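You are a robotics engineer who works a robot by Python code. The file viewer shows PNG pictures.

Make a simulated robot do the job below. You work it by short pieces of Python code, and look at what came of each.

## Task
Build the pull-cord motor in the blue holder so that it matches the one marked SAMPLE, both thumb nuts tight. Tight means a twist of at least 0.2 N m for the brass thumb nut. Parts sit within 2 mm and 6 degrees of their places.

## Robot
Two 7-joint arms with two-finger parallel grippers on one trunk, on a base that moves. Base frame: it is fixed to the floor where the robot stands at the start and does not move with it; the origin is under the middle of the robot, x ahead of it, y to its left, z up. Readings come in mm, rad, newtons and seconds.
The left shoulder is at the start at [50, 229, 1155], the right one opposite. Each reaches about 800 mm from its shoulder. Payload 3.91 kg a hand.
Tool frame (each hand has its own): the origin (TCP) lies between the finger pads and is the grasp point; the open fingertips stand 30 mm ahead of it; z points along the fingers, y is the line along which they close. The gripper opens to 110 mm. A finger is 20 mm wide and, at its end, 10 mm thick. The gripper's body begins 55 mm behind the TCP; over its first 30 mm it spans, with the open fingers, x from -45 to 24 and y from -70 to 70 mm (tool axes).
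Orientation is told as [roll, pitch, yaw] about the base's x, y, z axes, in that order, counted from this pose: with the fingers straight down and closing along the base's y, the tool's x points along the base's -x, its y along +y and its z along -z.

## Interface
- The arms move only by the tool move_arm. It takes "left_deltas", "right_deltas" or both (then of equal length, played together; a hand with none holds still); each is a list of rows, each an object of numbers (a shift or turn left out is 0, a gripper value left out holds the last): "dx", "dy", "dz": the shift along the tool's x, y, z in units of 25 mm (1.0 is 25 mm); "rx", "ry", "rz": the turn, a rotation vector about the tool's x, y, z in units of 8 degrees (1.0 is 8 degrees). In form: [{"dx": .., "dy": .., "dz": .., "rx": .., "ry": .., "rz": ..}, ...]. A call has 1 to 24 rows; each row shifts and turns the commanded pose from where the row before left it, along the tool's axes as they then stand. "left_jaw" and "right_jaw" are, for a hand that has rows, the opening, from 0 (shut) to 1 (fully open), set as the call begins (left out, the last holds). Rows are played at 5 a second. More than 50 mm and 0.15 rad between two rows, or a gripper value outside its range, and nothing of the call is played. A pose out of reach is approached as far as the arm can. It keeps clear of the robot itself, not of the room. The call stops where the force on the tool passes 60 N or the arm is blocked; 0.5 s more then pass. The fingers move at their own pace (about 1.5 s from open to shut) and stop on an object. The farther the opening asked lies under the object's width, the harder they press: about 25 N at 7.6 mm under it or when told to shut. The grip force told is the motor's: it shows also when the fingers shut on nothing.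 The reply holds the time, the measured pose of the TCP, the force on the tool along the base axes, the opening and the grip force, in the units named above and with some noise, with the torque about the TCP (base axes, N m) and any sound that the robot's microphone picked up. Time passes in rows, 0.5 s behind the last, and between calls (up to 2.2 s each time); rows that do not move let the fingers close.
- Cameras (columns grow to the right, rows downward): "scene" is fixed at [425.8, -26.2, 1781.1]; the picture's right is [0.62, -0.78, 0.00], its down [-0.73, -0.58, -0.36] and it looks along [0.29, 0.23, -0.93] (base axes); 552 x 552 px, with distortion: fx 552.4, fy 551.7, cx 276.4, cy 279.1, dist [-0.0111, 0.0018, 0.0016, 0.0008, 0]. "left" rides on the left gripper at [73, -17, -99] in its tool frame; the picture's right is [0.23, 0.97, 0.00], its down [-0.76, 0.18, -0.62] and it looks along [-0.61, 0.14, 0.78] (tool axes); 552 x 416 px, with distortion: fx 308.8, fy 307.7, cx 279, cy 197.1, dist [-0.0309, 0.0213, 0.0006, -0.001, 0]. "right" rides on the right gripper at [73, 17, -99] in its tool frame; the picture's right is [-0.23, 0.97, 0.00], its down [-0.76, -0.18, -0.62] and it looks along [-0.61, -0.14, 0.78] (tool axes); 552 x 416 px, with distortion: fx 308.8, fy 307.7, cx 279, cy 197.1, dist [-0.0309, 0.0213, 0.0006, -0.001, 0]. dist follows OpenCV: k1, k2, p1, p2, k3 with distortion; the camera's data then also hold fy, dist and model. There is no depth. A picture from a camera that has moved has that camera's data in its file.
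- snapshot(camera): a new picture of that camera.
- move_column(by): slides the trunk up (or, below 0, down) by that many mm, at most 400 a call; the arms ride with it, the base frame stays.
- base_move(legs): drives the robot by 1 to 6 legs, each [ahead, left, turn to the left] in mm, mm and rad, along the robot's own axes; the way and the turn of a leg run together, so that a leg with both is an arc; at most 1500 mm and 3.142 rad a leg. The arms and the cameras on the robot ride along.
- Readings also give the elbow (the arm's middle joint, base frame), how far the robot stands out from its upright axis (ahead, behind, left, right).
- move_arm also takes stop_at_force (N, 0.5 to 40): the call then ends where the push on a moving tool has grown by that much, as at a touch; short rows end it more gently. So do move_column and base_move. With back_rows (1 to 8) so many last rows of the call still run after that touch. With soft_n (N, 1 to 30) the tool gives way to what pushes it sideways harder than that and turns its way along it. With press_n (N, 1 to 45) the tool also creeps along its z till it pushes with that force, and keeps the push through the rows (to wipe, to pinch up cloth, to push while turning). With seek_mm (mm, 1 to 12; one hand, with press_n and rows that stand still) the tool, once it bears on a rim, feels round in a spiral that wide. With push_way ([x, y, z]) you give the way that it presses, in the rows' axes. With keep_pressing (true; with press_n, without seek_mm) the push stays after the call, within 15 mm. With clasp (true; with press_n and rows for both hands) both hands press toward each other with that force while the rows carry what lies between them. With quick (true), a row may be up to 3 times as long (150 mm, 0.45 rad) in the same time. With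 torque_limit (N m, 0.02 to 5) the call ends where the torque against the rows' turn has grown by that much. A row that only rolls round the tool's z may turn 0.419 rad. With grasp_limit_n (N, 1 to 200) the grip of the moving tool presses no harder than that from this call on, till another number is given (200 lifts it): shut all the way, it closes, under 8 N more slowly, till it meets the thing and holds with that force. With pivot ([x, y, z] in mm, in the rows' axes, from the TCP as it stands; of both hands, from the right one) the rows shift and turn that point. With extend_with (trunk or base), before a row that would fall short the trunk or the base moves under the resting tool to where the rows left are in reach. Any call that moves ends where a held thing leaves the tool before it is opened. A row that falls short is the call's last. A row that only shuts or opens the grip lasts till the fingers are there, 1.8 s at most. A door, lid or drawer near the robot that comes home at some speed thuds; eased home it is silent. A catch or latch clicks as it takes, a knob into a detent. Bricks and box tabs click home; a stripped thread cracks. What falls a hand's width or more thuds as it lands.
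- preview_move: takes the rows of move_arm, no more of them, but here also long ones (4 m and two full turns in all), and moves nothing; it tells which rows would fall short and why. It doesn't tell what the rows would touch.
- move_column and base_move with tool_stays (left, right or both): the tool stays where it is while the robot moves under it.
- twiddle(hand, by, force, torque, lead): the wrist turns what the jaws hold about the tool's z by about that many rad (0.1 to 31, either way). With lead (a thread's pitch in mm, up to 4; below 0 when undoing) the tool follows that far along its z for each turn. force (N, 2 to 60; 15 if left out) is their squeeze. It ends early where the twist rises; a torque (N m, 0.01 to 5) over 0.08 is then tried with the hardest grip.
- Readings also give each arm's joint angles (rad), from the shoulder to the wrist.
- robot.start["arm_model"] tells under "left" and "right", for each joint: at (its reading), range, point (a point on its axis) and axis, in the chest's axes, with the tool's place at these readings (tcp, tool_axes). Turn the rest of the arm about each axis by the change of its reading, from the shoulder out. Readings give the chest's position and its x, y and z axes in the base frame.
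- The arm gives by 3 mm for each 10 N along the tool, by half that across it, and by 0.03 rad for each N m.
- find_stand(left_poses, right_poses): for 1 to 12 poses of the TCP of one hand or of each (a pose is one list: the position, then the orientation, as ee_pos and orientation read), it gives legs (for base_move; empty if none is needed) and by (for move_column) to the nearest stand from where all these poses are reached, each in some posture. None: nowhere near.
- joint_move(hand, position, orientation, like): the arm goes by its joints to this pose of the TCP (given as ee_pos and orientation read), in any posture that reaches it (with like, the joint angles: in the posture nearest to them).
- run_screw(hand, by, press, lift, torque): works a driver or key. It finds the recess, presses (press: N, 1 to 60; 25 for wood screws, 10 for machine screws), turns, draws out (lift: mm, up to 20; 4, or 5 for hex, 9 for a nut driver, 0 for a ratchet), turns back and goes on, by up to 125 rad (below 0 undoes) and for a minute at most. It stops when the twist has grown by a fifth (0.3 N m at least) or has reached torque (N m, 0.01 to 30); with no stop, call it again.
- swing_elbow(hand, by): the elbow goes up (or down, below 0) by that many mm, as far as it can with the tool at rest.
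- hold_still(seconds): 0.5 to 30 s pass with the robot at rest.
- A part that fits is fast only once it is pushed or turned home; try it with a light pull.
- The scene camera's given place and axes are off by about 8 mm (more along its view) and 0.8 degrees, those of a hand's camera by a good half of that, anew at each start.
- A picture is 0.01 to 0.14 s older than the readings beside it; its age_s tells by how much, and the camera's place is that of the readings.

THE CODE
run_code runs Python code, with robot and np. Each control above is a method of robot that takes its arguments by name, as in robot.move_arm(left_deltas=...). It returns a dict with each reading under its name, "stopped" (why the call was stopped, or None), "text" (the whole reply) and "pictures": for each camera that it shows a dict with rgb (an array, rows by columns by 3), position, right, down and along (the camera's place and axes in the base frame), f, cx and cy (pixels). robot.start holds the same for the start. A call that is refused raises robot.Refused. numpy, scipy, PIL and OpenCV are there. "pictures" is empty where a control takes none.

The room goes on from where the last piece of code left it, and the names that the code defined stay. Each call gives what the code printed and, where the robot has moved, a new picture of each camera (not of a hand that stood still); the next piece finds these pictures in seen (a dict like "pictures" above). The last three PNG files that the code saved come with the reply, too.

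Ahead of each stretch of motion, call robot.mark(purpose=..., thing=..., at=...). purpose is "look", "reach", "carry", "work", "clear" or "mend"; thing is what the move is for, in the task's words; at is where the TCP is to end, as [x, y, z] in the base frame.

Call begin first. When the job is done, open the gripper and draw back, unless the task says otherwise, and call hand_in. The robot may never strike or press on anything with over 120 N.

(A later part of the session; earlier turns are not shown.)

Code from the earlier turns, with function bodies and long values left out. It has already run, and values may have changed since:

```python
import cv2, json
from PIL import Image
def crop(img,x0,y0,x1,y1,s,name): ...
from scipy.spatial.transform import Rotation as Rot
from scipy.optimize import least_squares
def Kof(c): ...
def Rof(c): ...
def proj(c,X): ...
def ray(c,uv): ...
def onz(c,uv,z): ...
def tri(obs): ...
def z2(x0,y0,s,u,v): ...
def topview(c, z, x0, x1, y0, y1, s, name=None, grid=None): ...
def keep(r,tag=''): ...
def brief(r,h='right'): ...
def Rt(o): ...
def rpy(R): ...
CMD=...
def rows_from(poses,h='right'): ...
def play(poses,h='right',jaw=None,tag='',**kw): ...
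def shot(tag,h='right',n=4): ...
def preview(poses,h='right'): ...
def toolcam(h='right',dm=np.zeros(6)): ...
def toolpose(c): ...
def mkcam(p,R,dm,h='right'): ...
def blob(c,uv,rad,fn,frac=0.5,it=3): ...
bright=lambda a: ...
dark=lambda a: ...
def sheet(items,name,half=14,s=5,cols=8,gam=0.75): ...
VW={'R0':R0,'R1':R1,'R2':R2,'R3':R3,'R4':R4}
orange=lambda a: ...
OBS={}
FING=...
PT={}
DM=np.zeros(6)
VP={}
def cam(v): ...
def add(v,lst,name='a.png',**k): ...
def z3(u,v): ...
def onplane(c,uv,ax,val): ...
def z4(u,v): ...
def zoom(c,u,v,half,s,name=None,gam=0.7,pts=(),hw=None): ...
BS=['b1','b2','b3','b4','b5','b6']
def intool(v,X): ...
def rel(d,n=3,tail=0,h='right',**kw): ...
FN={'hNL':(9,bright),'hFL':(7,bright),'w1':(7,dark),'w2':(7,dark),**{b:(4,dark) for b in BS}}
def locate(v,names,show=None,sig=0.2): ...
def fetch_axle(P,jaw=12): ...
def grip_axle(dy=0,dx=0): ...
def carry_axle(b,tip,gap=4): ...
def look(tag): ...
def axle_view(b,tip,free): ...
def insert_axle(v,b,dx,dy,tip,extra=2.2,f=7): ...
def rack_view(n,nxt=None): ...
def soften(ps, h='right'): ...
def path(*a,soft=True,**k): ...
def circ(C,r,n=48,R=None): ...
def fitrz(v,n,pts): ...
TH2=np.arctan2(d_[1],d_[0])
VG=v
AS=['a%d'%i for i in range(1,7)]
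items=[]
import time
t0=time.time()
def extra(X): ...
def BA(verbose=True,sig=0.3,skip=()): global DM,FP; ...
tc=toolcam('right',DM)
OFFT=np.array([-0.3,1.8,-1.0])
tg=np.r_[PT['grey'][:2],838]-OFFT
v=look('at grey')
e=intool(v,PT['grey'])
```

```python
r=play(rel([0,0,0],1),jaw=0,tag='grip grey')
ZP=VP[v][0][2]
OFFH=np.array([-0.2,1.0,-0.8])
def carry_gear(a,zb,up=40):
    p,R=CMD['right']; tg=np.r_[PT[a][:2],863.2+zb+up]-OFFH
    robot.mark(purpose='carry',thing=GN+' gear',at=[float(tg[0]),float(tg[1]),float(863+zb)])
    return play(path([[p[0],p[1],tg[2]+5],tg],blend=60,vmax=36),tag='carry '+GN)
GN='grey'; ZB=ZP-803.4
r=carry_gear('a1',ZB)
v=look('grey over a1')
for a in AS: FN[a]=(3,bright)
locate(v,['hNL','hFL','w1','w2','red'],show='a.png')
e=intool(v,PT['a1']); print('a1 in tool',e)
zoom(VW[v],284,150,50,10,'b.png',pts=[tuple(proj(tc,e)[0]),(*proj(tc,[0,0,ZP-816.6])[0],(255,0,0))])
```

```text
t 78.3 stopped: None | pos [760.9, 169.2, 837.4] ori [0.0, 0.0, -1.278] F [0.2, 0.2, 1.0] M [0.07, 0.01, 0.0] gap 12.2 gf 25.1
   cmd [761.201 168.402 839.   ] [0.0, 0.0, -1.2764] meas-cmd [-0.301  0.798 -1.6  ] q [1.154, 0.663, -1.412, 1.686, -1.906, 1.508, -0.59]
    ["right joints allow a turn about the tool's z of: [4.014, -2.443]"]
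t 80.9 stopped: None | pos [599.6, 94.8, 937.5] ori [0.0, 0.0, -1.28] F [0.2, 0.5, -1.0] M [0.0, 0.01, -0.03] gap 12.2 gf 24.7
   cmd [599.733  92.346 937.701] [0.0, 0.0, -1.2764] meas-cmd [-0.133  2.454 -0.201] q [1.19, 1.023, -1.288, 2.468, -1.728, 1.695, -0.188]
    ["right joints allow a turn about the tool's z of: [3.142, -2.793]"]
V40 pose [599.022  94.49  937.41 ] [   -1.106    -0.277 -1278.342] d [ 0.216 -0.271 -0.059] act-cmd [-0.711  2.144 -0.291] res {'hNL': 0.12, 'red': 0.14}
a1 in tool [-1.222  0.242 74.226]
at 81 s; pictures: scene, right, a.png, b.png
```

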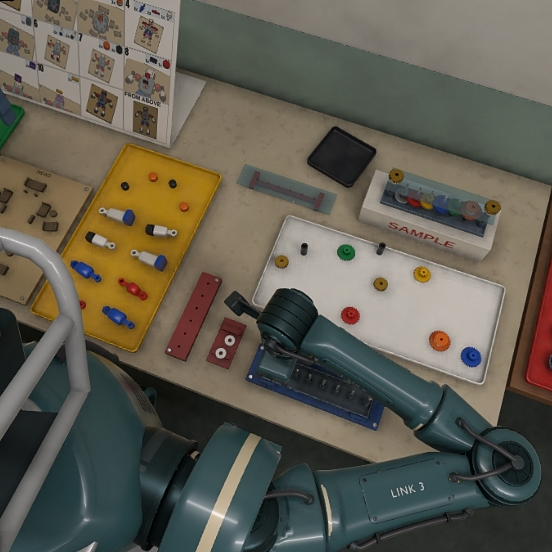

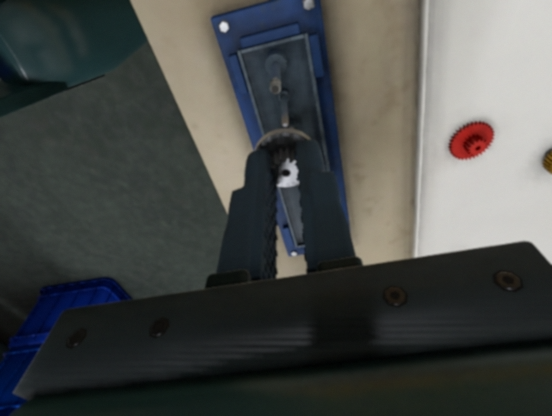

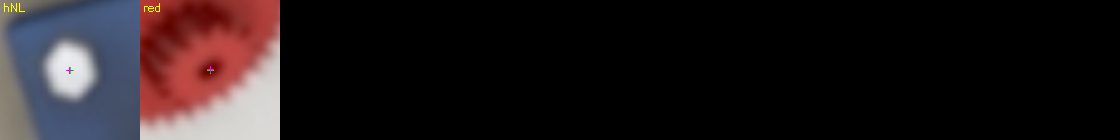

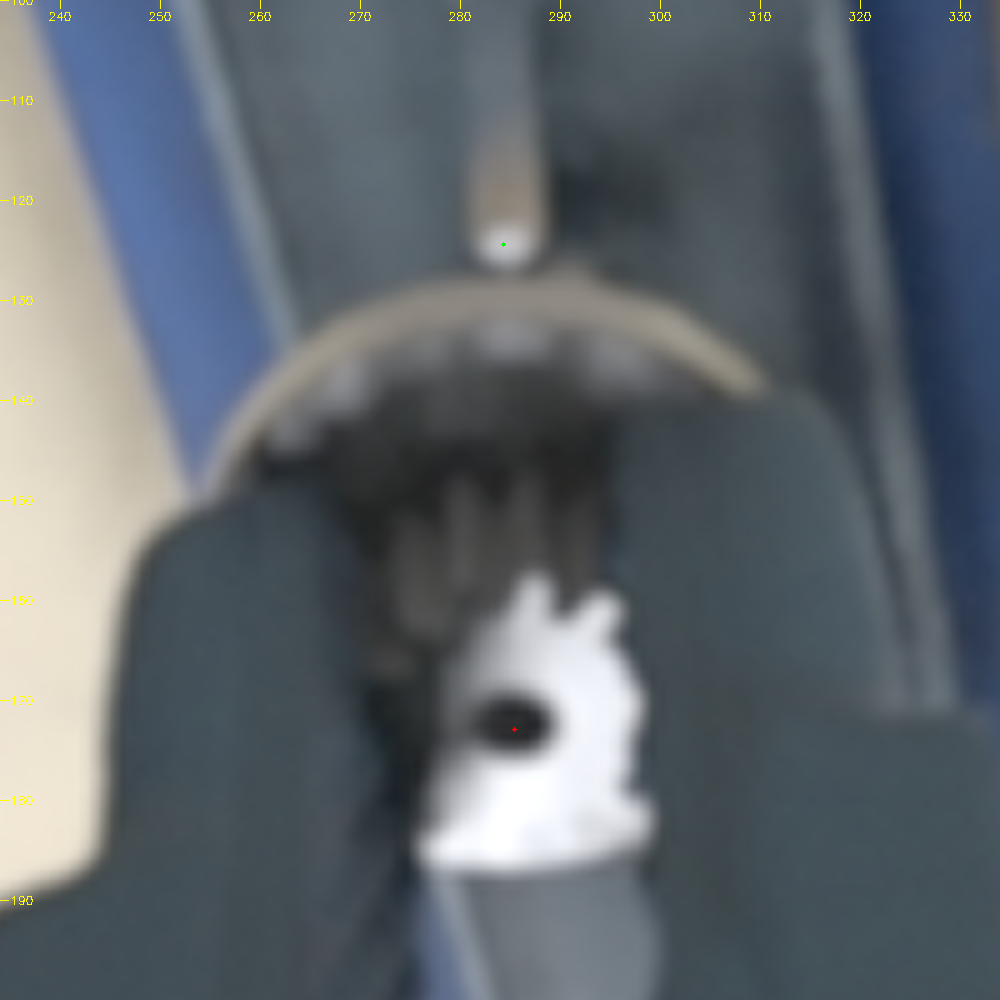

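```python
OBS[('a1',v)]=blob(VW[v],proj(tc,e)[0],3,bright)
for n in ('hNL','red'): OBS[(n,v)]=blob(VW[v],proj(cam(v),PT[n])[0],*FN[n])
GX=0.3
def hover_gear(a,zb,gx,gap=3,off=None):
    off=OFFH if off is None else off
    p,R=CMD['right']; tg=np.r_[PT[a][:2],863.2+zb+gap]-R@[gx,0,0]-off
    return play(path([tg+[0,0,10],tg],vmax=15),tag='hover '+GN)
r=hover_gear('a1',ZB,GX)
v=look('grey near a1')
locate(v,['hNL','hFL','red'],show='a.png')
e=intool(v,PT['a1']); print('a1 in tool',e,e-[GX,0,ZB])
```

```text
t 82.4 stopped: None | pos [600.2, 93.4, 899.5] ori [-0.002, 0.0, -1.28] F [0.0, -0.2, -0.9] M [0.01, 0.0, 0.02] gap 12.2 gf 25.3
   cmd [599.82   92.059 900.701] [0.0, 0.0, -1.2764] meas-cmd [ 0.38   1.341 -1.201] q [1.101, 1.025, -1.356, 2.44, -1.869, 1.63, -0.215]
    ["right joints allow a turn about the tool's z of: [3.316, -2.793]"]
V41 pose [600.493  94.054 898.828] [   -1.787    -0.612 -1278.884] d [ 0.336  0.477 -0.418] act-cmd [ 0.673  1.995 -1.873] res {'hNL': 1.52, 'hFL': 0.4, 'red': 0.11}
a1 in tool [-0.38  -1.059 35.646] [-0.68  -1.059  1.945]
at 82 s; pictures: scene, right, a.png
```

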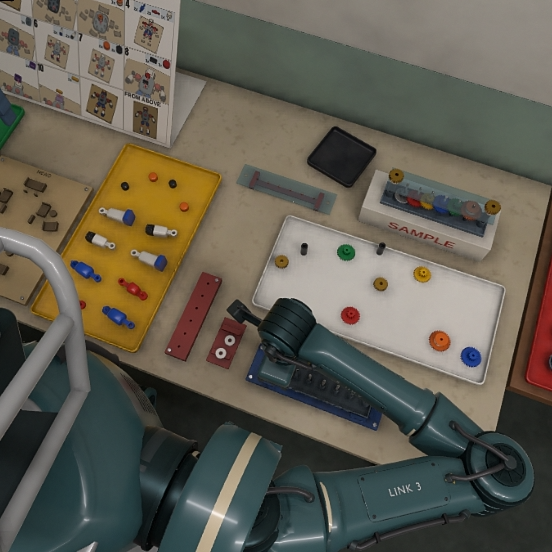

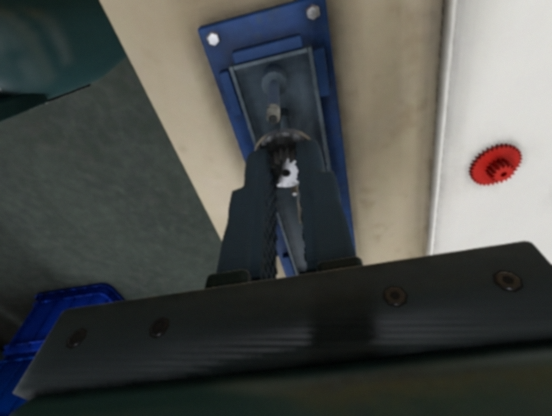

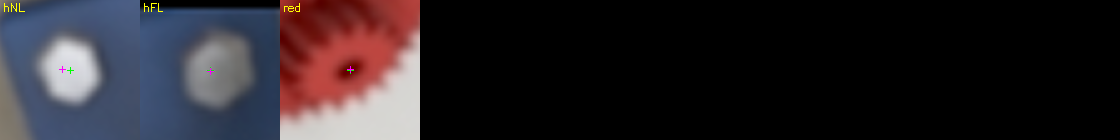

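```python
PR={'hNL':6.2,'hFL':6.2,'hNR':6.2,'hFR':6.2,'rackfar':6.0,'w1':5.0,'w2':5.0,'nut1':4.5,'nut2':4.5,'sp1':4.0,'sp2':4.0,**{g:2.6 for g in('grey','red','yellow','blue','green','orange')},**{b:2.6 for b in BS},**{a:1.9 for a in AS}}
def feat(v,n):
    cc=cam(v); rad=int(round(PR[n]*308.8/np.dot(PT[n]-cc['position'],cc['along']))); rad=max(rad,2)
    uv=proj(cc,PT[n])[0]
    if not(0<uv[0]<552 and 0<uv[1]<400): return None
    return blob(VW[v],uv,rad,FN[n][1],frac=0.4 if n[0]=='h' else 0.5,it=5)
def locate(v,names,show=None,sig=0.2,rec=True):
    c=VW[v]; p0,R0_=toolpose(c); uv={}
    for it in range(2):
        for n in names:
            q=feat(v,n)
            if q is not None: uv[n]=q
        ns=list(uv)
        def res(x):
            k=mkcam(p0+x[:3],Rot.from_rotvec(x[3:]).as_matrix()@R0_,DM)
            return np.r_[((proj(k,[PT[n] for n in ns])-[uv[n] for n in ns])/sig).ravel(),x[:3]/0.7,x[3:]/0.001]
        s=least_squares(res,np.zeros(6),loss='soft_l1',f_scale=1.5,x_scale='jac')
        VP[v]=(p0+s.x[:3],Rot.from_rotvec(s.x[3:]).as_matrix()@R0_)
    e=(s.fun[:-6]*sig).reshape(-1,2)
    print(v,'pose',VP[v][0],rpy(VP[v][1])*1000,'d',s.x[:3],'act-cmd',VP[v][0]-c['cmd'][0],'res',{n:round(float(np.linalg.norm(k)),2) for n,k in zip(ns,e)})
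    if show: sheet([(c,[uv[n],proj(cam(v),PT[n])[0]],n) for n in ns],show)
    return {n:uv[n] for n,k in zip(ns,e) if np.linalg.norm(k)<0.6}
locate(v,['hNL','hFL','red','a2'],show='a.png')
e=intool(v,PT['a1']); print('a1 in tool',e,e-[GX,0,ZB])
pts=[tuple(p) for p in proj(cam(v),[np.r_[PT['a1'][:2],z] for z in (817,825,833)])]
zoom(VW[v],284,110,50,10,'b.png',pts=pts)
```

```text
V41 pose [599.714  94.306 899.395] [   -1.164    -0.875 -1277.756] d [-0.443  0.729  0.15 ] act-cmd [-0.107  2.247 -1.306] res {'hNL': 0.11, 'red': 0.21, 'a2': 0.28}
a1 in tool [-0.835 -0.408 36.212] [-1.135 -0.408  2.511]
at 82 s; pictures: a.png, b.png
```

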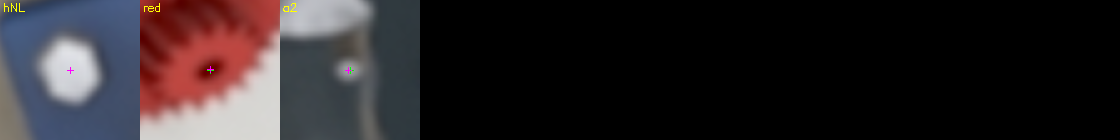

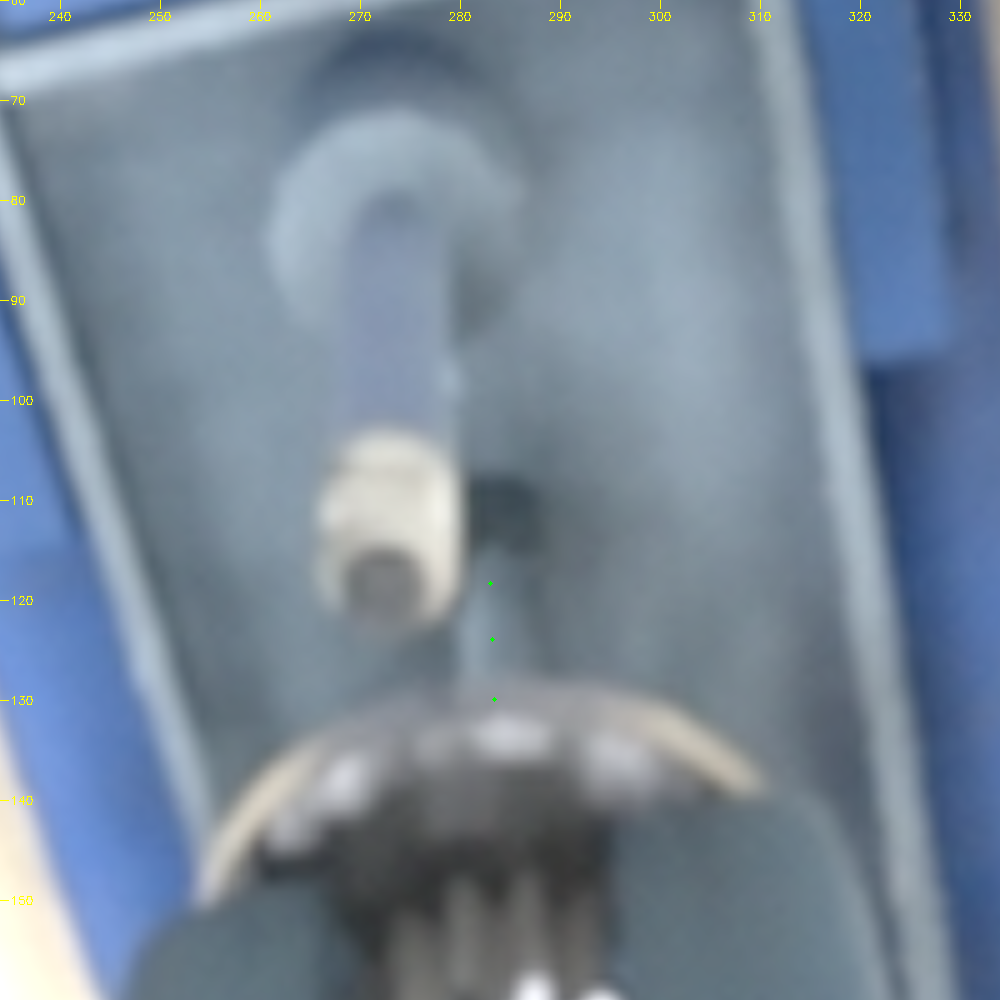

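```python
OBS[('sL',v)]=blob(VW[v],(272.3,118.6),5,dark)
r=play(rel([-1.1,-0.4,1.0],2,tail=1),tag='align')
v=look('grey near a1')
locate(v,['hNL','hFL','red','a2'])
e=intool(v,PT['a1']); print('a1 in tool',e,e-[GX,0,ZB])
```

```text
t 83.3 stopped: None | pos [597.4, 92.4, 899.2] ori [-0.002, 0.0, -1.28] F [-0.4, 0.1, -0.6] M [-0.01, -0.03, -0.02] gap 12.2 gf 25.0
   cmd [599.757  90.89  899.701] [0.0, 0.0, -1.2764] meas-cmd [-2.357  1.51  -0.501] q [1.098, 1.028, -1.358, 2.443, -1.874, 1.627, -0.215]
    ["right joints allow a turn about the tool's z of: [3.316, -2.793]"]
V42 pose [598.589  93.252 898.301] [   -1.603    -1.128 -1278.039] d [ 0.513  0.389 -0.005] act-cmd [-1.168  2.361 -1.401] res {'hNL': 0.13, 'red': 0.19, 'a2': 0.2}
a1 in tool [-0.142  0.988 35.115] [-0.442  0.988  1.414]
at 83 s; pictures: scene
```

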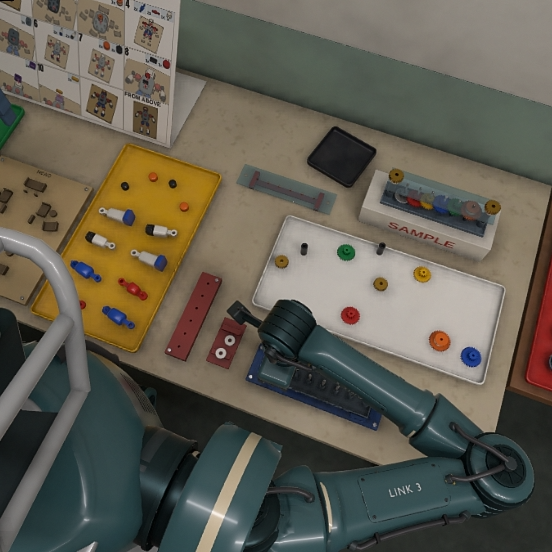

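```python
r=play(rel([-0.3,0.6,0.3],2,tail=1),tag='align')
v=look('grey near a1')
locate(v,['hNL','hFL','red','a2'])
e=intool(v,PT['a1']); print('a1 in tool',e,e-[GX,0,ZB])
```

```text
t 84.0 stopped: None | pos [597.7, 92.6, 899.5] ori [0.0, 0.0, -1.28] F [0.2, 0.2, 0.6] M [0.0, -0.02, -0.02] gap 12.2 gf 25.2
   cmd [600.418  90.777 899.401] [0.0, 0.0, -1.2764] meas-cmd [-2.718  1.823  0.099] q [1.098, 1.028, -1.358, 2.443, -1.873, 1.628, -0.215]
    ["right joints allow a turn about the tool's z of: [3.316, -2.793]"]
V43 pose [598.808  93.359 898.713] [   -0.735    -0.843 -1278.225] d [0.42  0.328 0.119] act-cmd [-1.61   2.581 -0.688] res {'hNL': 0.09, 'red': 0.18, 'a2': 0.16}
a1 in tool [-0.191  0.717 35.528] [-0.491  0.717  1.827]
at 84 s; pictures: scene
```

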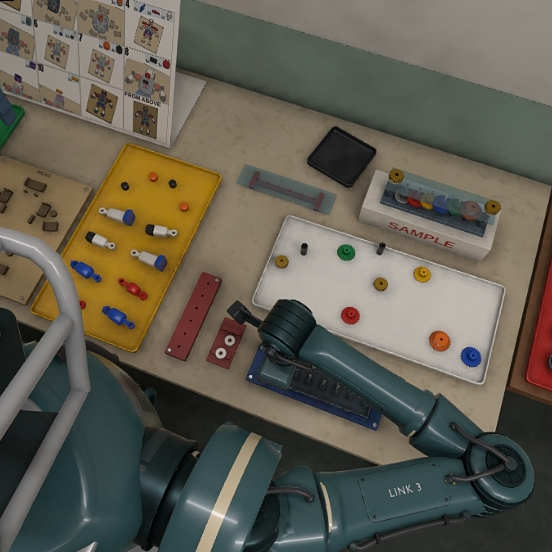

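```python
robot.mark(purpose='work',thing='grey gear',at=[599.6,93.1,851])
p,R=CMD['right']
r=play([(p+R@[0,-0.35,z],R) for z in (1.2,2.4,3.6,5,7,9.5,12,15,18)],stop_at_force=3,tag='thread grey')
v=look('grey threading')
locate(v,['hNL','hFL','red'])
e=intool(v,PT['a1']); print('a1 in tool',e,e-[GX,0,ZB])
zoom(VW[v],284,160,50,10,'b.png',pts=[tuple(proj(tc,e)[0])])
```

```text
t 86.2 stopped: None | pos [598.8, 92.2, 880.5] ori [-0.002, 0.0, -1.28] F [0.6, 0.5, -1.3] M [0.02, 0.01, 0.01] gap 12.2 gf 24.3
   cmd [600.083  90.676 881.401] [0.0, 0.0, -1.2764] meas-cmd [-1.283  1.524 -0.901] q [1.061, 1.028, -1.408, 2.417, -1.948, 1.581, -0.229]
    ["right joints allow a turn about the tool's z of: [3.316, -2.793]"]
V44 pose [599.571  92.685 880.029] [   -1.667    -0.627 -1278.323] d [ 0.732 -0.299 -0.36 ] act-cmd [-0.512  2.009 -1.373] res {'hNL': 0.1, 'red': 0.14}
a1 in tool [ 0.655  0.182 16.844] [  0.355   0.182 -16.857]
at 86 s; pictures: scene, right, b.png
```

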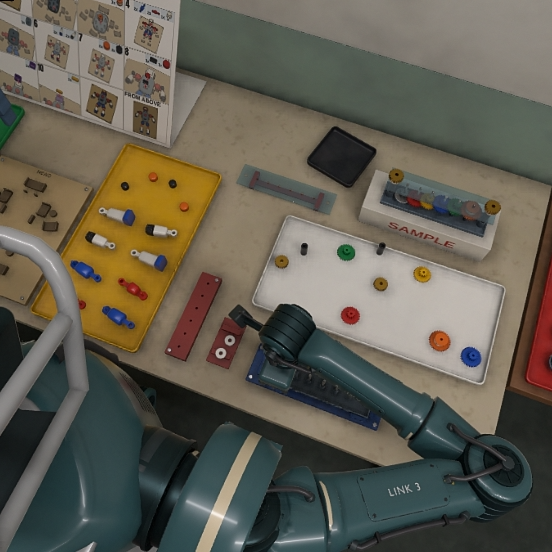

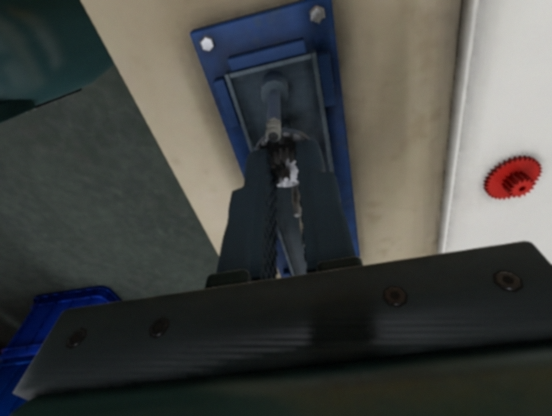

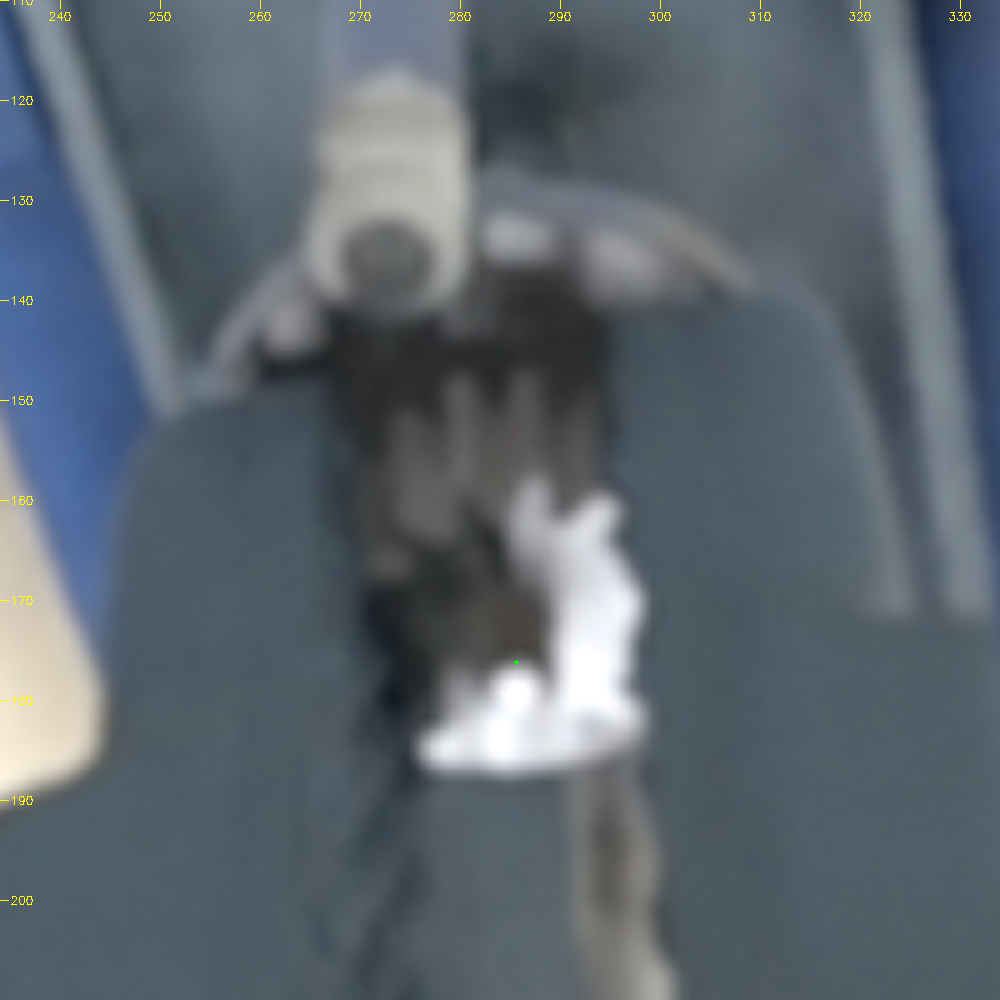

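```python
OBS[('sL',v)]=blob(VW[v],(272.6,136.6),6,dark)
p,R=CMD['right']
r=play([(p+R@[0,0,z],R) for z in (4,9,14,19,23,26,28,29.2,30.2)],stop_at_force=5,tag='seat grey')
v=look('grey seated')
locate(v,['hNL','hFL','red'])
print('gear bottom',VP[v][0][2]-ZB,'b1',intool(v,PT['b1']))
zoom(VW[v],284,170,70,7,'b.png')
```

```text
t 88.7 stopped: stopped in row 9 (right hand): the force on the tool changed by as much as was asked; the commanded pose now lies on the row's line, as far along as the tool got | pos [599.5, 92.8, 853.9] ori [0.0, 0.0, -1.278] F [0.6, 0.6, 0.5] M [0.0, -0.02, -0.01] gap 12.2 gf 24.9
   cmd [600.083  90.676 851.201] [0.0, 0.0, -1.2764] meas-cmd [-0.583  2.124  2.699] q [1.004, 1.018, -1.449, 2.379, -2.035, 1.534, -0.244]
    ["right joints allow a turn about the tool's z of: [3.491, -2.793]", "stopped in row 9 (right hand): the force on the tool changed by as much as was asked; the commanded pose now lies on the row's line, as far along as the tool got"]
V45 pose [599.522  93.087 852.717] [   -0.076    -0.74  -1278.778] d [-0.096 -0.069 -0.361] act-cmd [-0.561  2.412  1.516] res {'hNL': 0.62, 'hFL': 0.45}
gear bottom 819.0160572408085 b1 [ 0.349  0.028 35.661]
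at 89 s; pictures: scene, right, b.png
```

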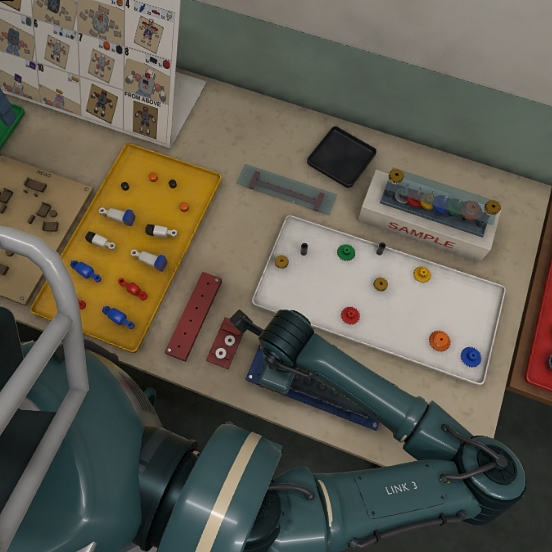

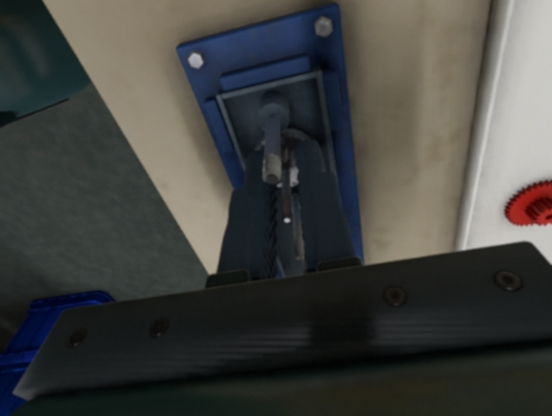

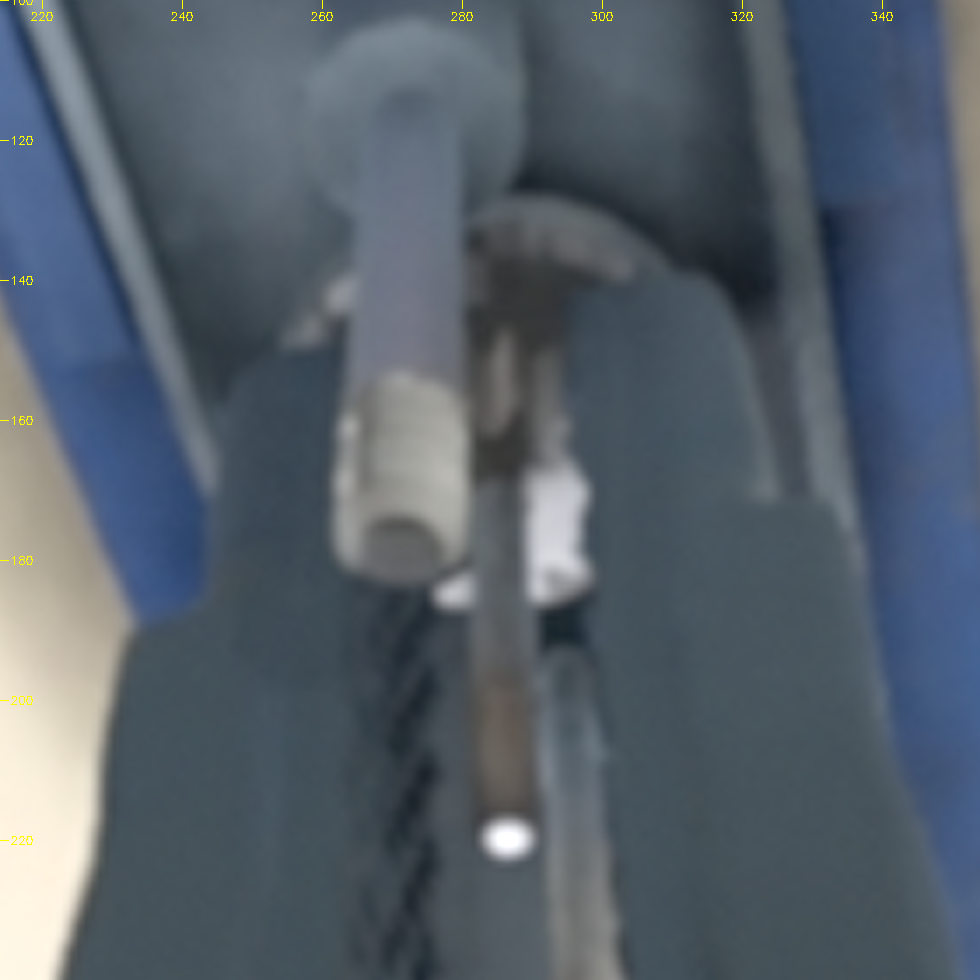

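```python
CMD['right'][0][2]=VP[v][0][2]+1.2
OBS[('sL',v)]=blob(VW[v],(271.6,177.6),6,dark)
OFFT=np.array([0.0,1.6,-1.5])
def fetch_gear(n,jaw=24,rel_jaw=None,z=838,ref=()):
    global GN,ZP
    GN=n; p,R=CMD['right']; tg=np.r_[PT[n][:2],z]-OFFT
    robot.mark(purpose='clear',thing='gear',at=[float(p[0]),float(p[1]),925])
    play([(p,R)],jaw=rel_jaw or jaw,tag='release')
    robot.mark(purpose='reach',thing=n+' gear',at=tg.tolist())
    r=play(path([[p[0],p[1],940],[tg[0],tg[1],925],tg+[0,0,20],tg],blend=32,vmax=38),jaw=jaw,tag='to '+n)
    v=look('at '+n)
    if ref: locate(v,list(ref))
    else: VP[v]=toolpose(VW[v])
    ZP=VP[v][0][2]; e=intool(v,PT[n]); q=blob(VW[v],proj(tc,e)[0],6,dark); e2=onplane(tc,q,2,e[2]); print(n,'in tool',e,'seen',e2,'ZP',ZP)
    zoom(VW[v],284,160,45,10,'b.png',pts=[tuple(q),(*proj(tc,[0,0,e[2]])[0],(255,0,0))])
    return v,e2
v,e=fetch_gear('red',ref=['grey'][:0]+['nut2','green'])
```

```text
t 89.3 stopped: None | pos [599.5, 92.8, 853.9] ori [0.0, 0.0, -1.28] F [0.1, 0.4, -0.5] M [0.04, -0.02, 0.02] gap 24.2 gf 0.1
   cmd [600.083  90.676 853.917] [0.0, 0.0, -1.2764] meas-cmd [-0.583  2.124 -0.017] q [1.004, 1.018, -1.449, 2.379, -2.035, 1.532, -0.244]
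    ["right joints allow a turn about the tool's z of: [3.491, -2.793]"]
t 92.0 stopped: None | pos [760.4, 60.8, 837.0] ori [0.0, 0.0, -1.28] F [0.4, -0.8, -0.1] M [0.0, 0.0, 0.03] gap 24.2 gf 0.0
   cmd [760.738  59.137 839.5  ] [0.0, 0.0, -1.2764] meas-cmd [-0.338  1.663 -2.5  ] q [1.082, 0.976, -1.363, 1.822, -1.881, 1.445, -0.757]
    ["right joints allow a turn about the tool's z of: [3.84, -2.269]"]
V46 pose [760.718  62.007 837.527] [   -0.799    -0.193 -1278.905] d [0.838 0.488 0.163] act-cmd [-0.02   2.87  -1.973] res {'nut2': 0.03}
red in tool [-1.218 -0.33  20.947] seen [-1.154 -0.432 20.947] ZP 837.5270680316477
at 92 s; pictures: scene, right, b.png
```

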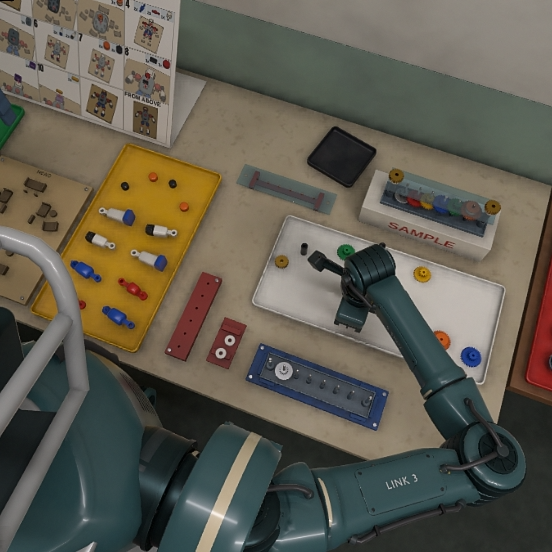

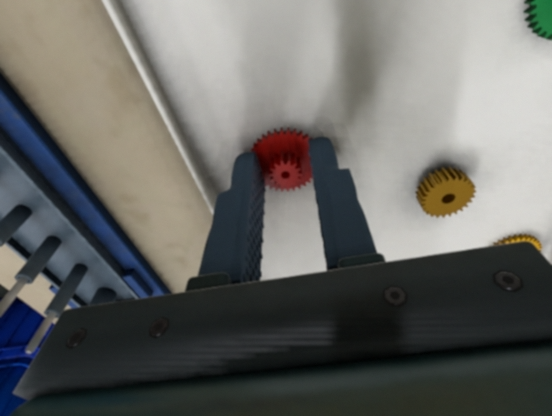

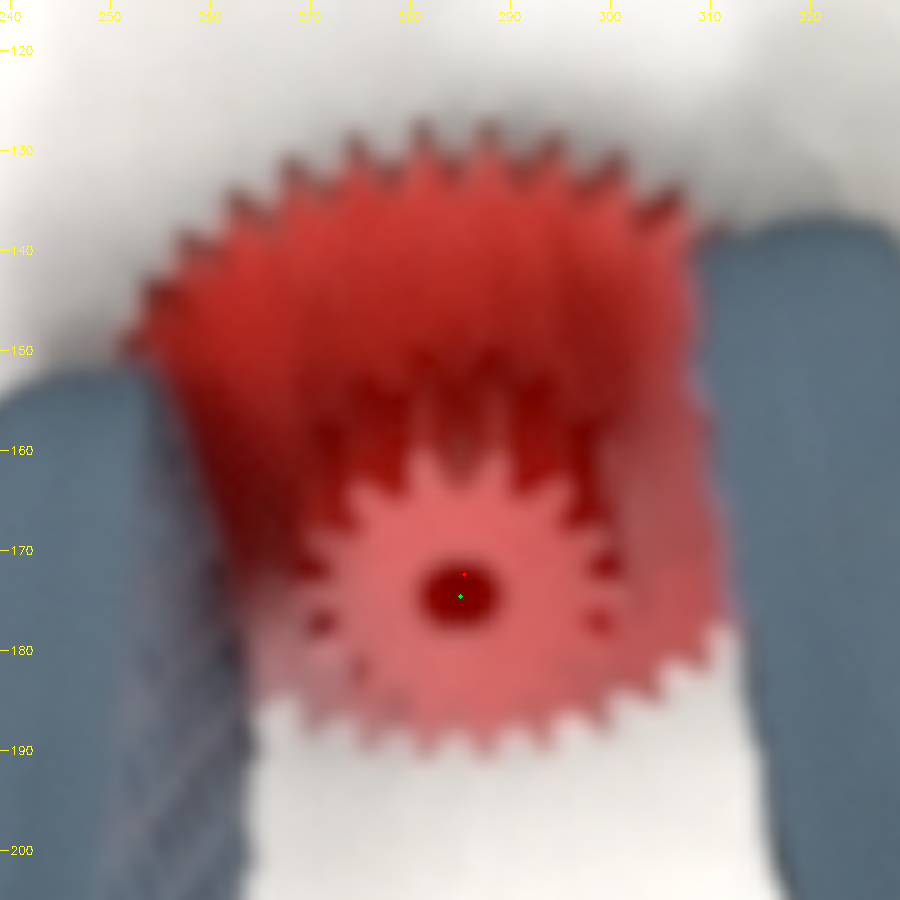

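```python
r=play(rel([0,0,0],1),jaw=0,tag='grip red')
ZB=ZP-802.0; OFFH=np.array([-0.4,2.1,-1.3])
r=carry_gear('a2',ZB)
v=look('red over a2')
locate(v,['hNL','hFL','a1','nut2'],show='a.png')
def held(v):
    q=blob(VW[v],proj(tc,[0,0,ZP-816.6])[0],6,dark); g=onplane(tc,q,2,ZP-816.6); print('held hole',g); return g
G=held(v)
e=intool(v,PT['a2']); print('a2 in tool',e)
zoom(VW[v],284,135,65,8,'b.png',pts=[tuple(proj(tc,e)[0]),(*proj(tc,G)[0],(255,255,0)),(*proj(cam(v),np.r_[PT['b1'][:2],831])[0],(255,0,255))],hw=50)
```

```text
t 92.6 stopped: None | pos [760.4, 60.9, 837.0] ori [0.0, 0.0, -1.28] F [0.0, -1.2, 0.2] M [-0.04, 0.0, 0.0] gap 11.8 gf 24.7
   cmd [760.738  59.137 839.5  ] [0.0, 0.0, -1.2764] meas-cmd [-0.338  1.763 -2.5  ] q [1.082, 0.974, -1.363, 1.822, -1.883, 1.445, -0.757]
    ["right joints allow a turn about the tool's z of: [3.84, -2.269]"]
t 95.1 stopped: None | pos [606.5, 69.7, 937.3] ori [0.0, 0.0, -1.28] F [0.3, -0.2, 0.4] M [0.0, 0.0, -0.02] gap 11.8 gf 24.8
   cmd [606.95   68.04  940.027] [0.0, 0.0, -1.2764] meas-cmd [-0.45   1.66  -2.727] q [1.154, 1.131, -1.255, 2.473, -1.73, 1.669, -0.288]
    ["right joints allow a turn about the tool's z of: [3.316, -2.618]"]
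V47 pose [606.392  70.309 936.906] [   -0.858    -1.51  -1279.379] d [ 0.811  0.355 -0.108] act-cmd [-0.558  2.268 -3.121] res {'a1': 0.03}
held hole [-0.963 -0.235 20.927]
a2 in tool [-0.096  0.166 73.548]
at 95 s; pictures: scene, right, a.png, b.png
```

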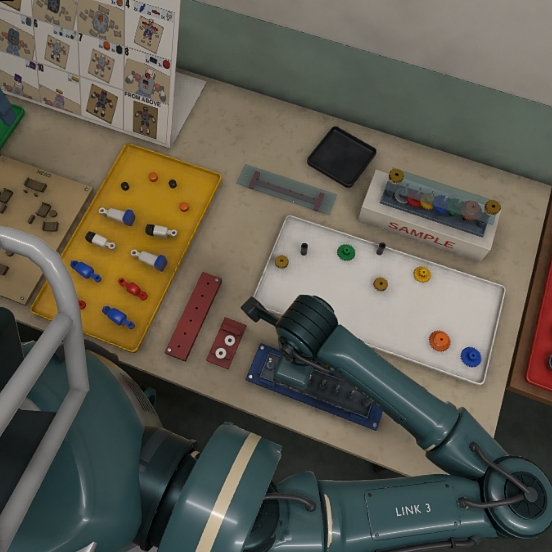

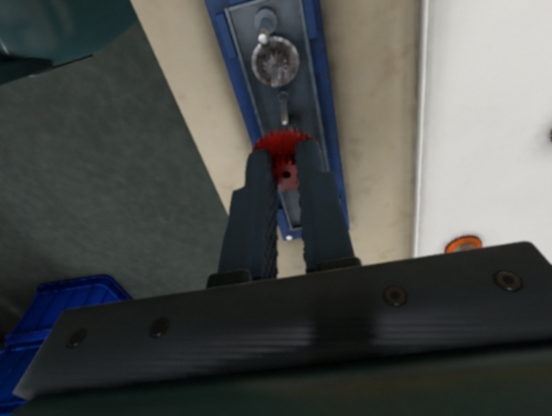

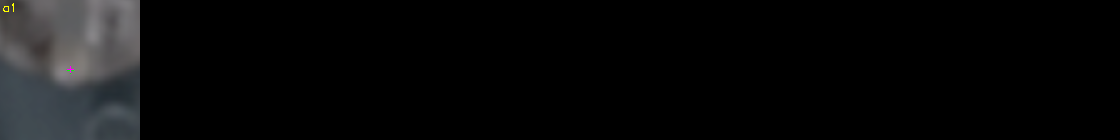

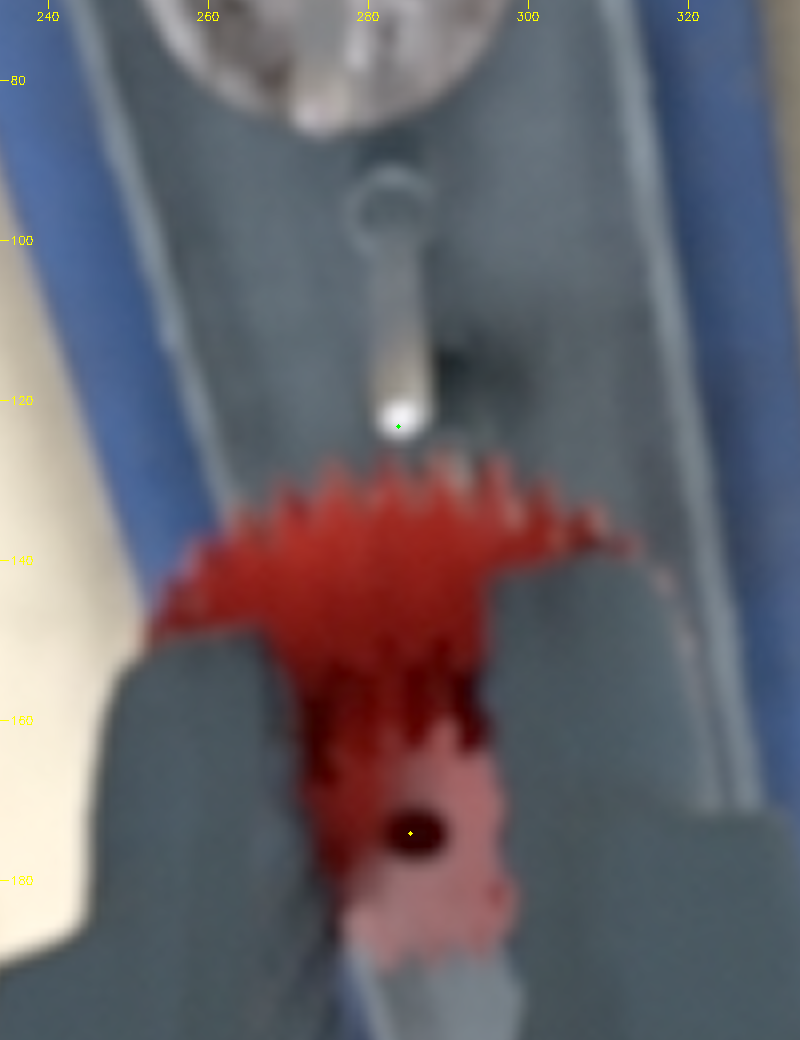

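```python
PT['sL'],e_=tri([(cam(k[1]),OBS[k]) for k in OBS if k[0]=='sL']); print(PT['sL'],e_)
for vv in ['V40','V47','R7','V21','V28','V32']: print(vv,proj(cam(vv),PT['sL']))
ims=[zoom(VW[vv],*proj(cam(vv),PT['sL'])[0],15,10,pts=[tuple(proj(cam(vv),PT['sL'])[0])]) for vv in ['V40','V47','R7','V21','V28','V32']]
Image.fromarray(np.vstack([np.hstack(ims[:3]),np.hstack(ims[3:])])).save('a.png')
def plane_img(c,v,C,half,s,name=None,gam=0.8,ex=None):
    # top view about C: picture up = toward the camera side (+v), right = +u
    ex_=np.array([-np.cos(TH2),-np.sin(TH2),0]); ey_=np.array([-np.sin(TH2),np.cos(TH2),0])
    g=(np.arange(2*half*s)+0.5)/s-half; A,B=np.meshgrid(g,g)
    X=np.array(C)+A[...,None]*ey_-B[...,None]*ex_
    uv=proj(v,X.reshape(-1,3)).astype(np.float32)
    im=cv2.remap(c['f32'],uv[:,0].reshape(A.shape),uv[:,1].reshape(A.shape),cv2.INTER_CUBIC)
    im=(np.clip(im/np.percentile(im,99.7),0,1)**gam*255).astype(np.uint8)
    m=half*s; cv2.line(im,(m,0),(m,2*m),(0,255,0),1); cv2.line(im,(0,m),(2*m,m),(0,255,0),1)
    if name: Image.fromarray(im).save(name)
    return im
plane_img(VW[v],cam(v),np.r_[PT['b1'][:2],831.5],20,20,'b.png');
```

```text
[592.394 118.461 876.374] [array([0. , 2.1]), array([ 0.3, -3.9]), array([-0.3,  1.8])]
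V40 [[274.519  90.351]]
V47 [[261.249  38.9  ]]
R7 [[360.569 100.19 ]]
V21 [[397.69  159.767]]
V28 [[494.412 118.18 ]]
V32 [[551.877 102.091]]
at 95 s; pictures: a.png, b.png
```

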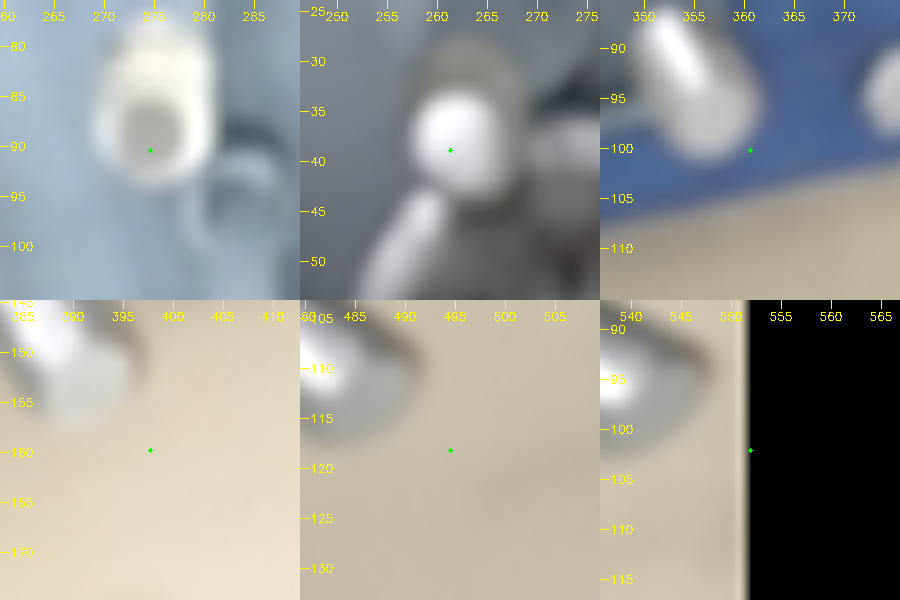

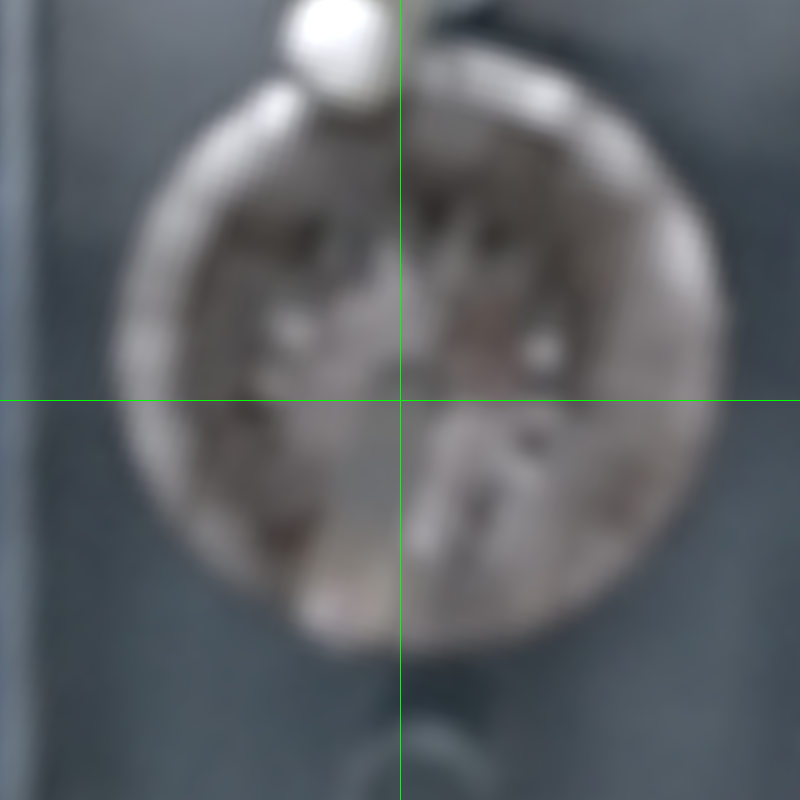

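```python
for vv,q in {'V40':(274.7,88.7),'V47':(262,38.3),'R7':(356.3,96.5),'V21':(391.3,153.5),'V28':(486.5,112.5),'V32':(541,97.5)}.items(): OBS[('sL',vv)]=np.array(q)
OBS[('sL','V44')]=np.array([272.6,136.6])
ks=[k for k in OBS if k[0]=='sL']
PT['sL'],e_=tri([(cam(k[1]),OBS[k]) for k in ks]); print(PT['sL'],list(zip(ks,e_)))
def polar(c,camr,C,ex,ey,r0,r1,a0=-180,a1=180,chan=lambda a:a.mean(-1)):
    rr=np.linspace(r0,r1,7); aa=np.radians(np.arange(a0,a1,0.5))
    X=np.array(C)+rr[:,None,None]*(np.cos(aa)[None,:,None]*ex+np.sin(aa)[None,:,None]*ey)
    uv=proj(camr,X.reshape(-1,3)).astype(np.float32)
    im=cv2.remap(c['f32'],uv[:,0].reshape(7,-1),uv[:,1].reshape(7,-1),cv2.INTER_CUBIC)
    return aa,chan(im).mean(0)
def phase(aa,s,Ns):
    s=s-np.polyval(np.polyfit(aa,s,3),aa); w=np.hanning(len(s)); out=[]
    for N in Ns:
        z=(s*w*np.exp(1j*N*aa)).sum()/w.sum(); out.append((N,round(abs(z),2),round(np.degrees(np.angle(z))/N,2)))
    return sorted(out,key=lambda x:-x[1])[:3]
EX,EY=np.array([1.,0,0]),np.array([0,1.,0])
redness=lambda a:(a[...,0]-a[...,1])/(a[...,0]+a[...,1]+10)*100
print('red wheel',phase(*polar(VW[v],tc,[-0.9,0,ZP-805],EX,EY,16,17.5,-45,35,redness),range(28,42)))
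print('red wheel tray',phase(*polar(VW['V46'],tc,[-1.15,-0.4,ZP-805],EX,EY,16,17.5,-50,40,redness),range(28,42)))
print('red pinion tray',phase(*polar(VW['V46'],tc,[-1.15,-0.4,ZP-816.6],EX,EY,6,7.5,-90,90),range(9,18)))
print('grey pinion',phase(*polar(VW['V41'],tc,[0.3,0,20.5],EX,EY,5.5,7,-20,60),[12]),phase(*polar(VW['V38'],cam('V38'),PT['grey'],EX,EY,5.5,7),range(9,18)))
for q in [(287.5,157.5),(295,159.8)]: g=onplane(tc,q,2,20.5)-[0.3,0,0]; print(np.degrees(np.arctan2(g[1],g[0])),np.hypot(*g[:2]))
```

```text
[592.361 117.096 871.397] [(('sL', 'V41'), array([-0. ,  0.1])), (('sL', 'V44'), array([-0.6,  0.4])), (('sL', 'V45'), array([-0.4, -4.1])), (('sL', 'V40'), array([-0.3,  0.9])), (('sL', 'V47'), array([-0.5,  1.4])), (('sL', 'R7'), array([0.3, 0.4])), (('sL', 'V21'), array([0.1, 0.2])), (('sL', 'V28'), array([-0.7,  0.9])), (('sL', 'V32'), array([0.5, 0.3]))]
red wheel [(36, np.float64(2.99), np.float64(-2.05)), (35, np.float64(2.96), np.float64(-2.04)), (37, np.float64(2.86), np.float64(-2.06))]
red wheel tray [(34, np.float64(3.1), np.float64(-2.98)), (35, np.float64(3.08), np.float64(-3.0)), (33, np.float64(2.95), np.float64(-2.96))]
red pinion tray [(14, np.float64(6.17), np.float64(-0.68)), (15, np.float64(5.42), np.float64(-0.56)), (13, np.float64(5.24), np.float64(-0.86))]
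grey pinion [(12, np.float64(12.68), np.float64(-12.09))] [(14, np.float64(2.59), np.float64(10.87)), (13, np.float64(1.52), np.float64(11.66)), (15, np.float64(1.24), np.float64(11.04))]
19.544357331403543 8.13326087456107
45.195110419433746 8.094392816257406
at 95 s; pictures: none, as the robot has not moved
```

```python
del OBS[('sL','V45')]
OBS[('a2','V47')]=blob(VW['V47'],(284,122.3),3,bright); OBS[('a1','V47')]=feat('V47','a1')
OBS[('hFR','V47')]=blob(VW['V47'],proj(cam('V47'),PT['hFR'])[0],4,bright)
OBS[('hNL','V41')]=feat('V41','hNL'); OBS[('red','V41')]=feat('V41','red'); OBS[('a2','V41')]=feat('V41','a2'); OBS[('hNL','V44')]=feat('V44','hNL'); OBS[('red','V44')]=feat('V44','red')
BA(verbose=False); tc=toolcam('right',DM)
print({n:PT[n] for n in ['sL','a1','a2','a3','a4','b1','b2','b3']}); print(intool('V47',PT['a2']),VP['V47'][0]-CMD['right'][0])
GX=-0.9
r=hover_gear('a2',ZB,GX,gap=3.5,off=np.array([-0.4,2.1,-1.5]))
v=look('red near a2')
PR['sL']=2.2; FN['sL']=(5,bright)
locate(v,['hNL','hFL','a3'],show='a.png')
e=intool(v,PT['a2']); print('a2 in tool',e,e-[GX,0,ZB])
zoom(VW[v],284,135,80,6,'b.png',pts=[tuple(proj(cam(v),PT[n])[0]) for n in('sL','a1','a2','a3','b2')],hw=50)
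```

```text
mount [ 6.247 -2.183  0.171] [-0.142 -0.234  0.127] sd [0.29  0.155 0.768] [0.038 0.07  0.059] finger [ 0.828  9.382 29.998] rms 0.3940153543043461 0.4481165783311257 pose rms [0.41  0.429 0.384 0.289 0.266 0.433]
big [(('hFR', 'R1'), [0.9, -0.7]), (('hFR', 'V47'), [-7.2, -0.1])]
{'sL': array([592.3  , 117.181, 871.143]), 'a1': array([599.435,  93.216, 863.372]), 'a2': array([606.542,  70.2  , 863.327]), 'a3': array([613.197,  48.32 , 863.198]), 'a4': array([620.015,  23.995, 864.187]), 'b1': array([599.337,  93.434, 817.146]), 'b2': array([606.317,  70.267, 822.014]), 'b3': array([613.009,  48.112, 826.95 ])}
[ 0.402  0.601 73.372] [-0.806  1.715 -3.327]
t 96.6 stopped: None | pos [606.6, 71.4, 902.0] ori [-0.002, 0.0, -1.28] F [0.7, 0.4, 0.4] M [0.04, 0.02, 0.02] gap 11.8 gf 25.2
   cmd [606.681  68.961 903.727] [0.0, 0.0, -1.2764] meas-cmd [-0.081  2.439 -1.727] q [1.089, 1.126, -1.347, 2.449, -1.866, 1.588, -0.3]
    ["right joints allow a turn about the tool's z of: [3.316, -2.618]"]
V48 pose [605.426  71.163 902.171] [   -2.657    -0.509 -1278.468] d [-0.698 -0.871  0.481] act-cmd [-1.256  2.201 -1.556] res {'a3': 0.05}
a2 in tool [-1.224  0.895 38.842] [-0.324  0.895  3.315]
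at 97 s; pictures: scene, right, a.png, b.png
```

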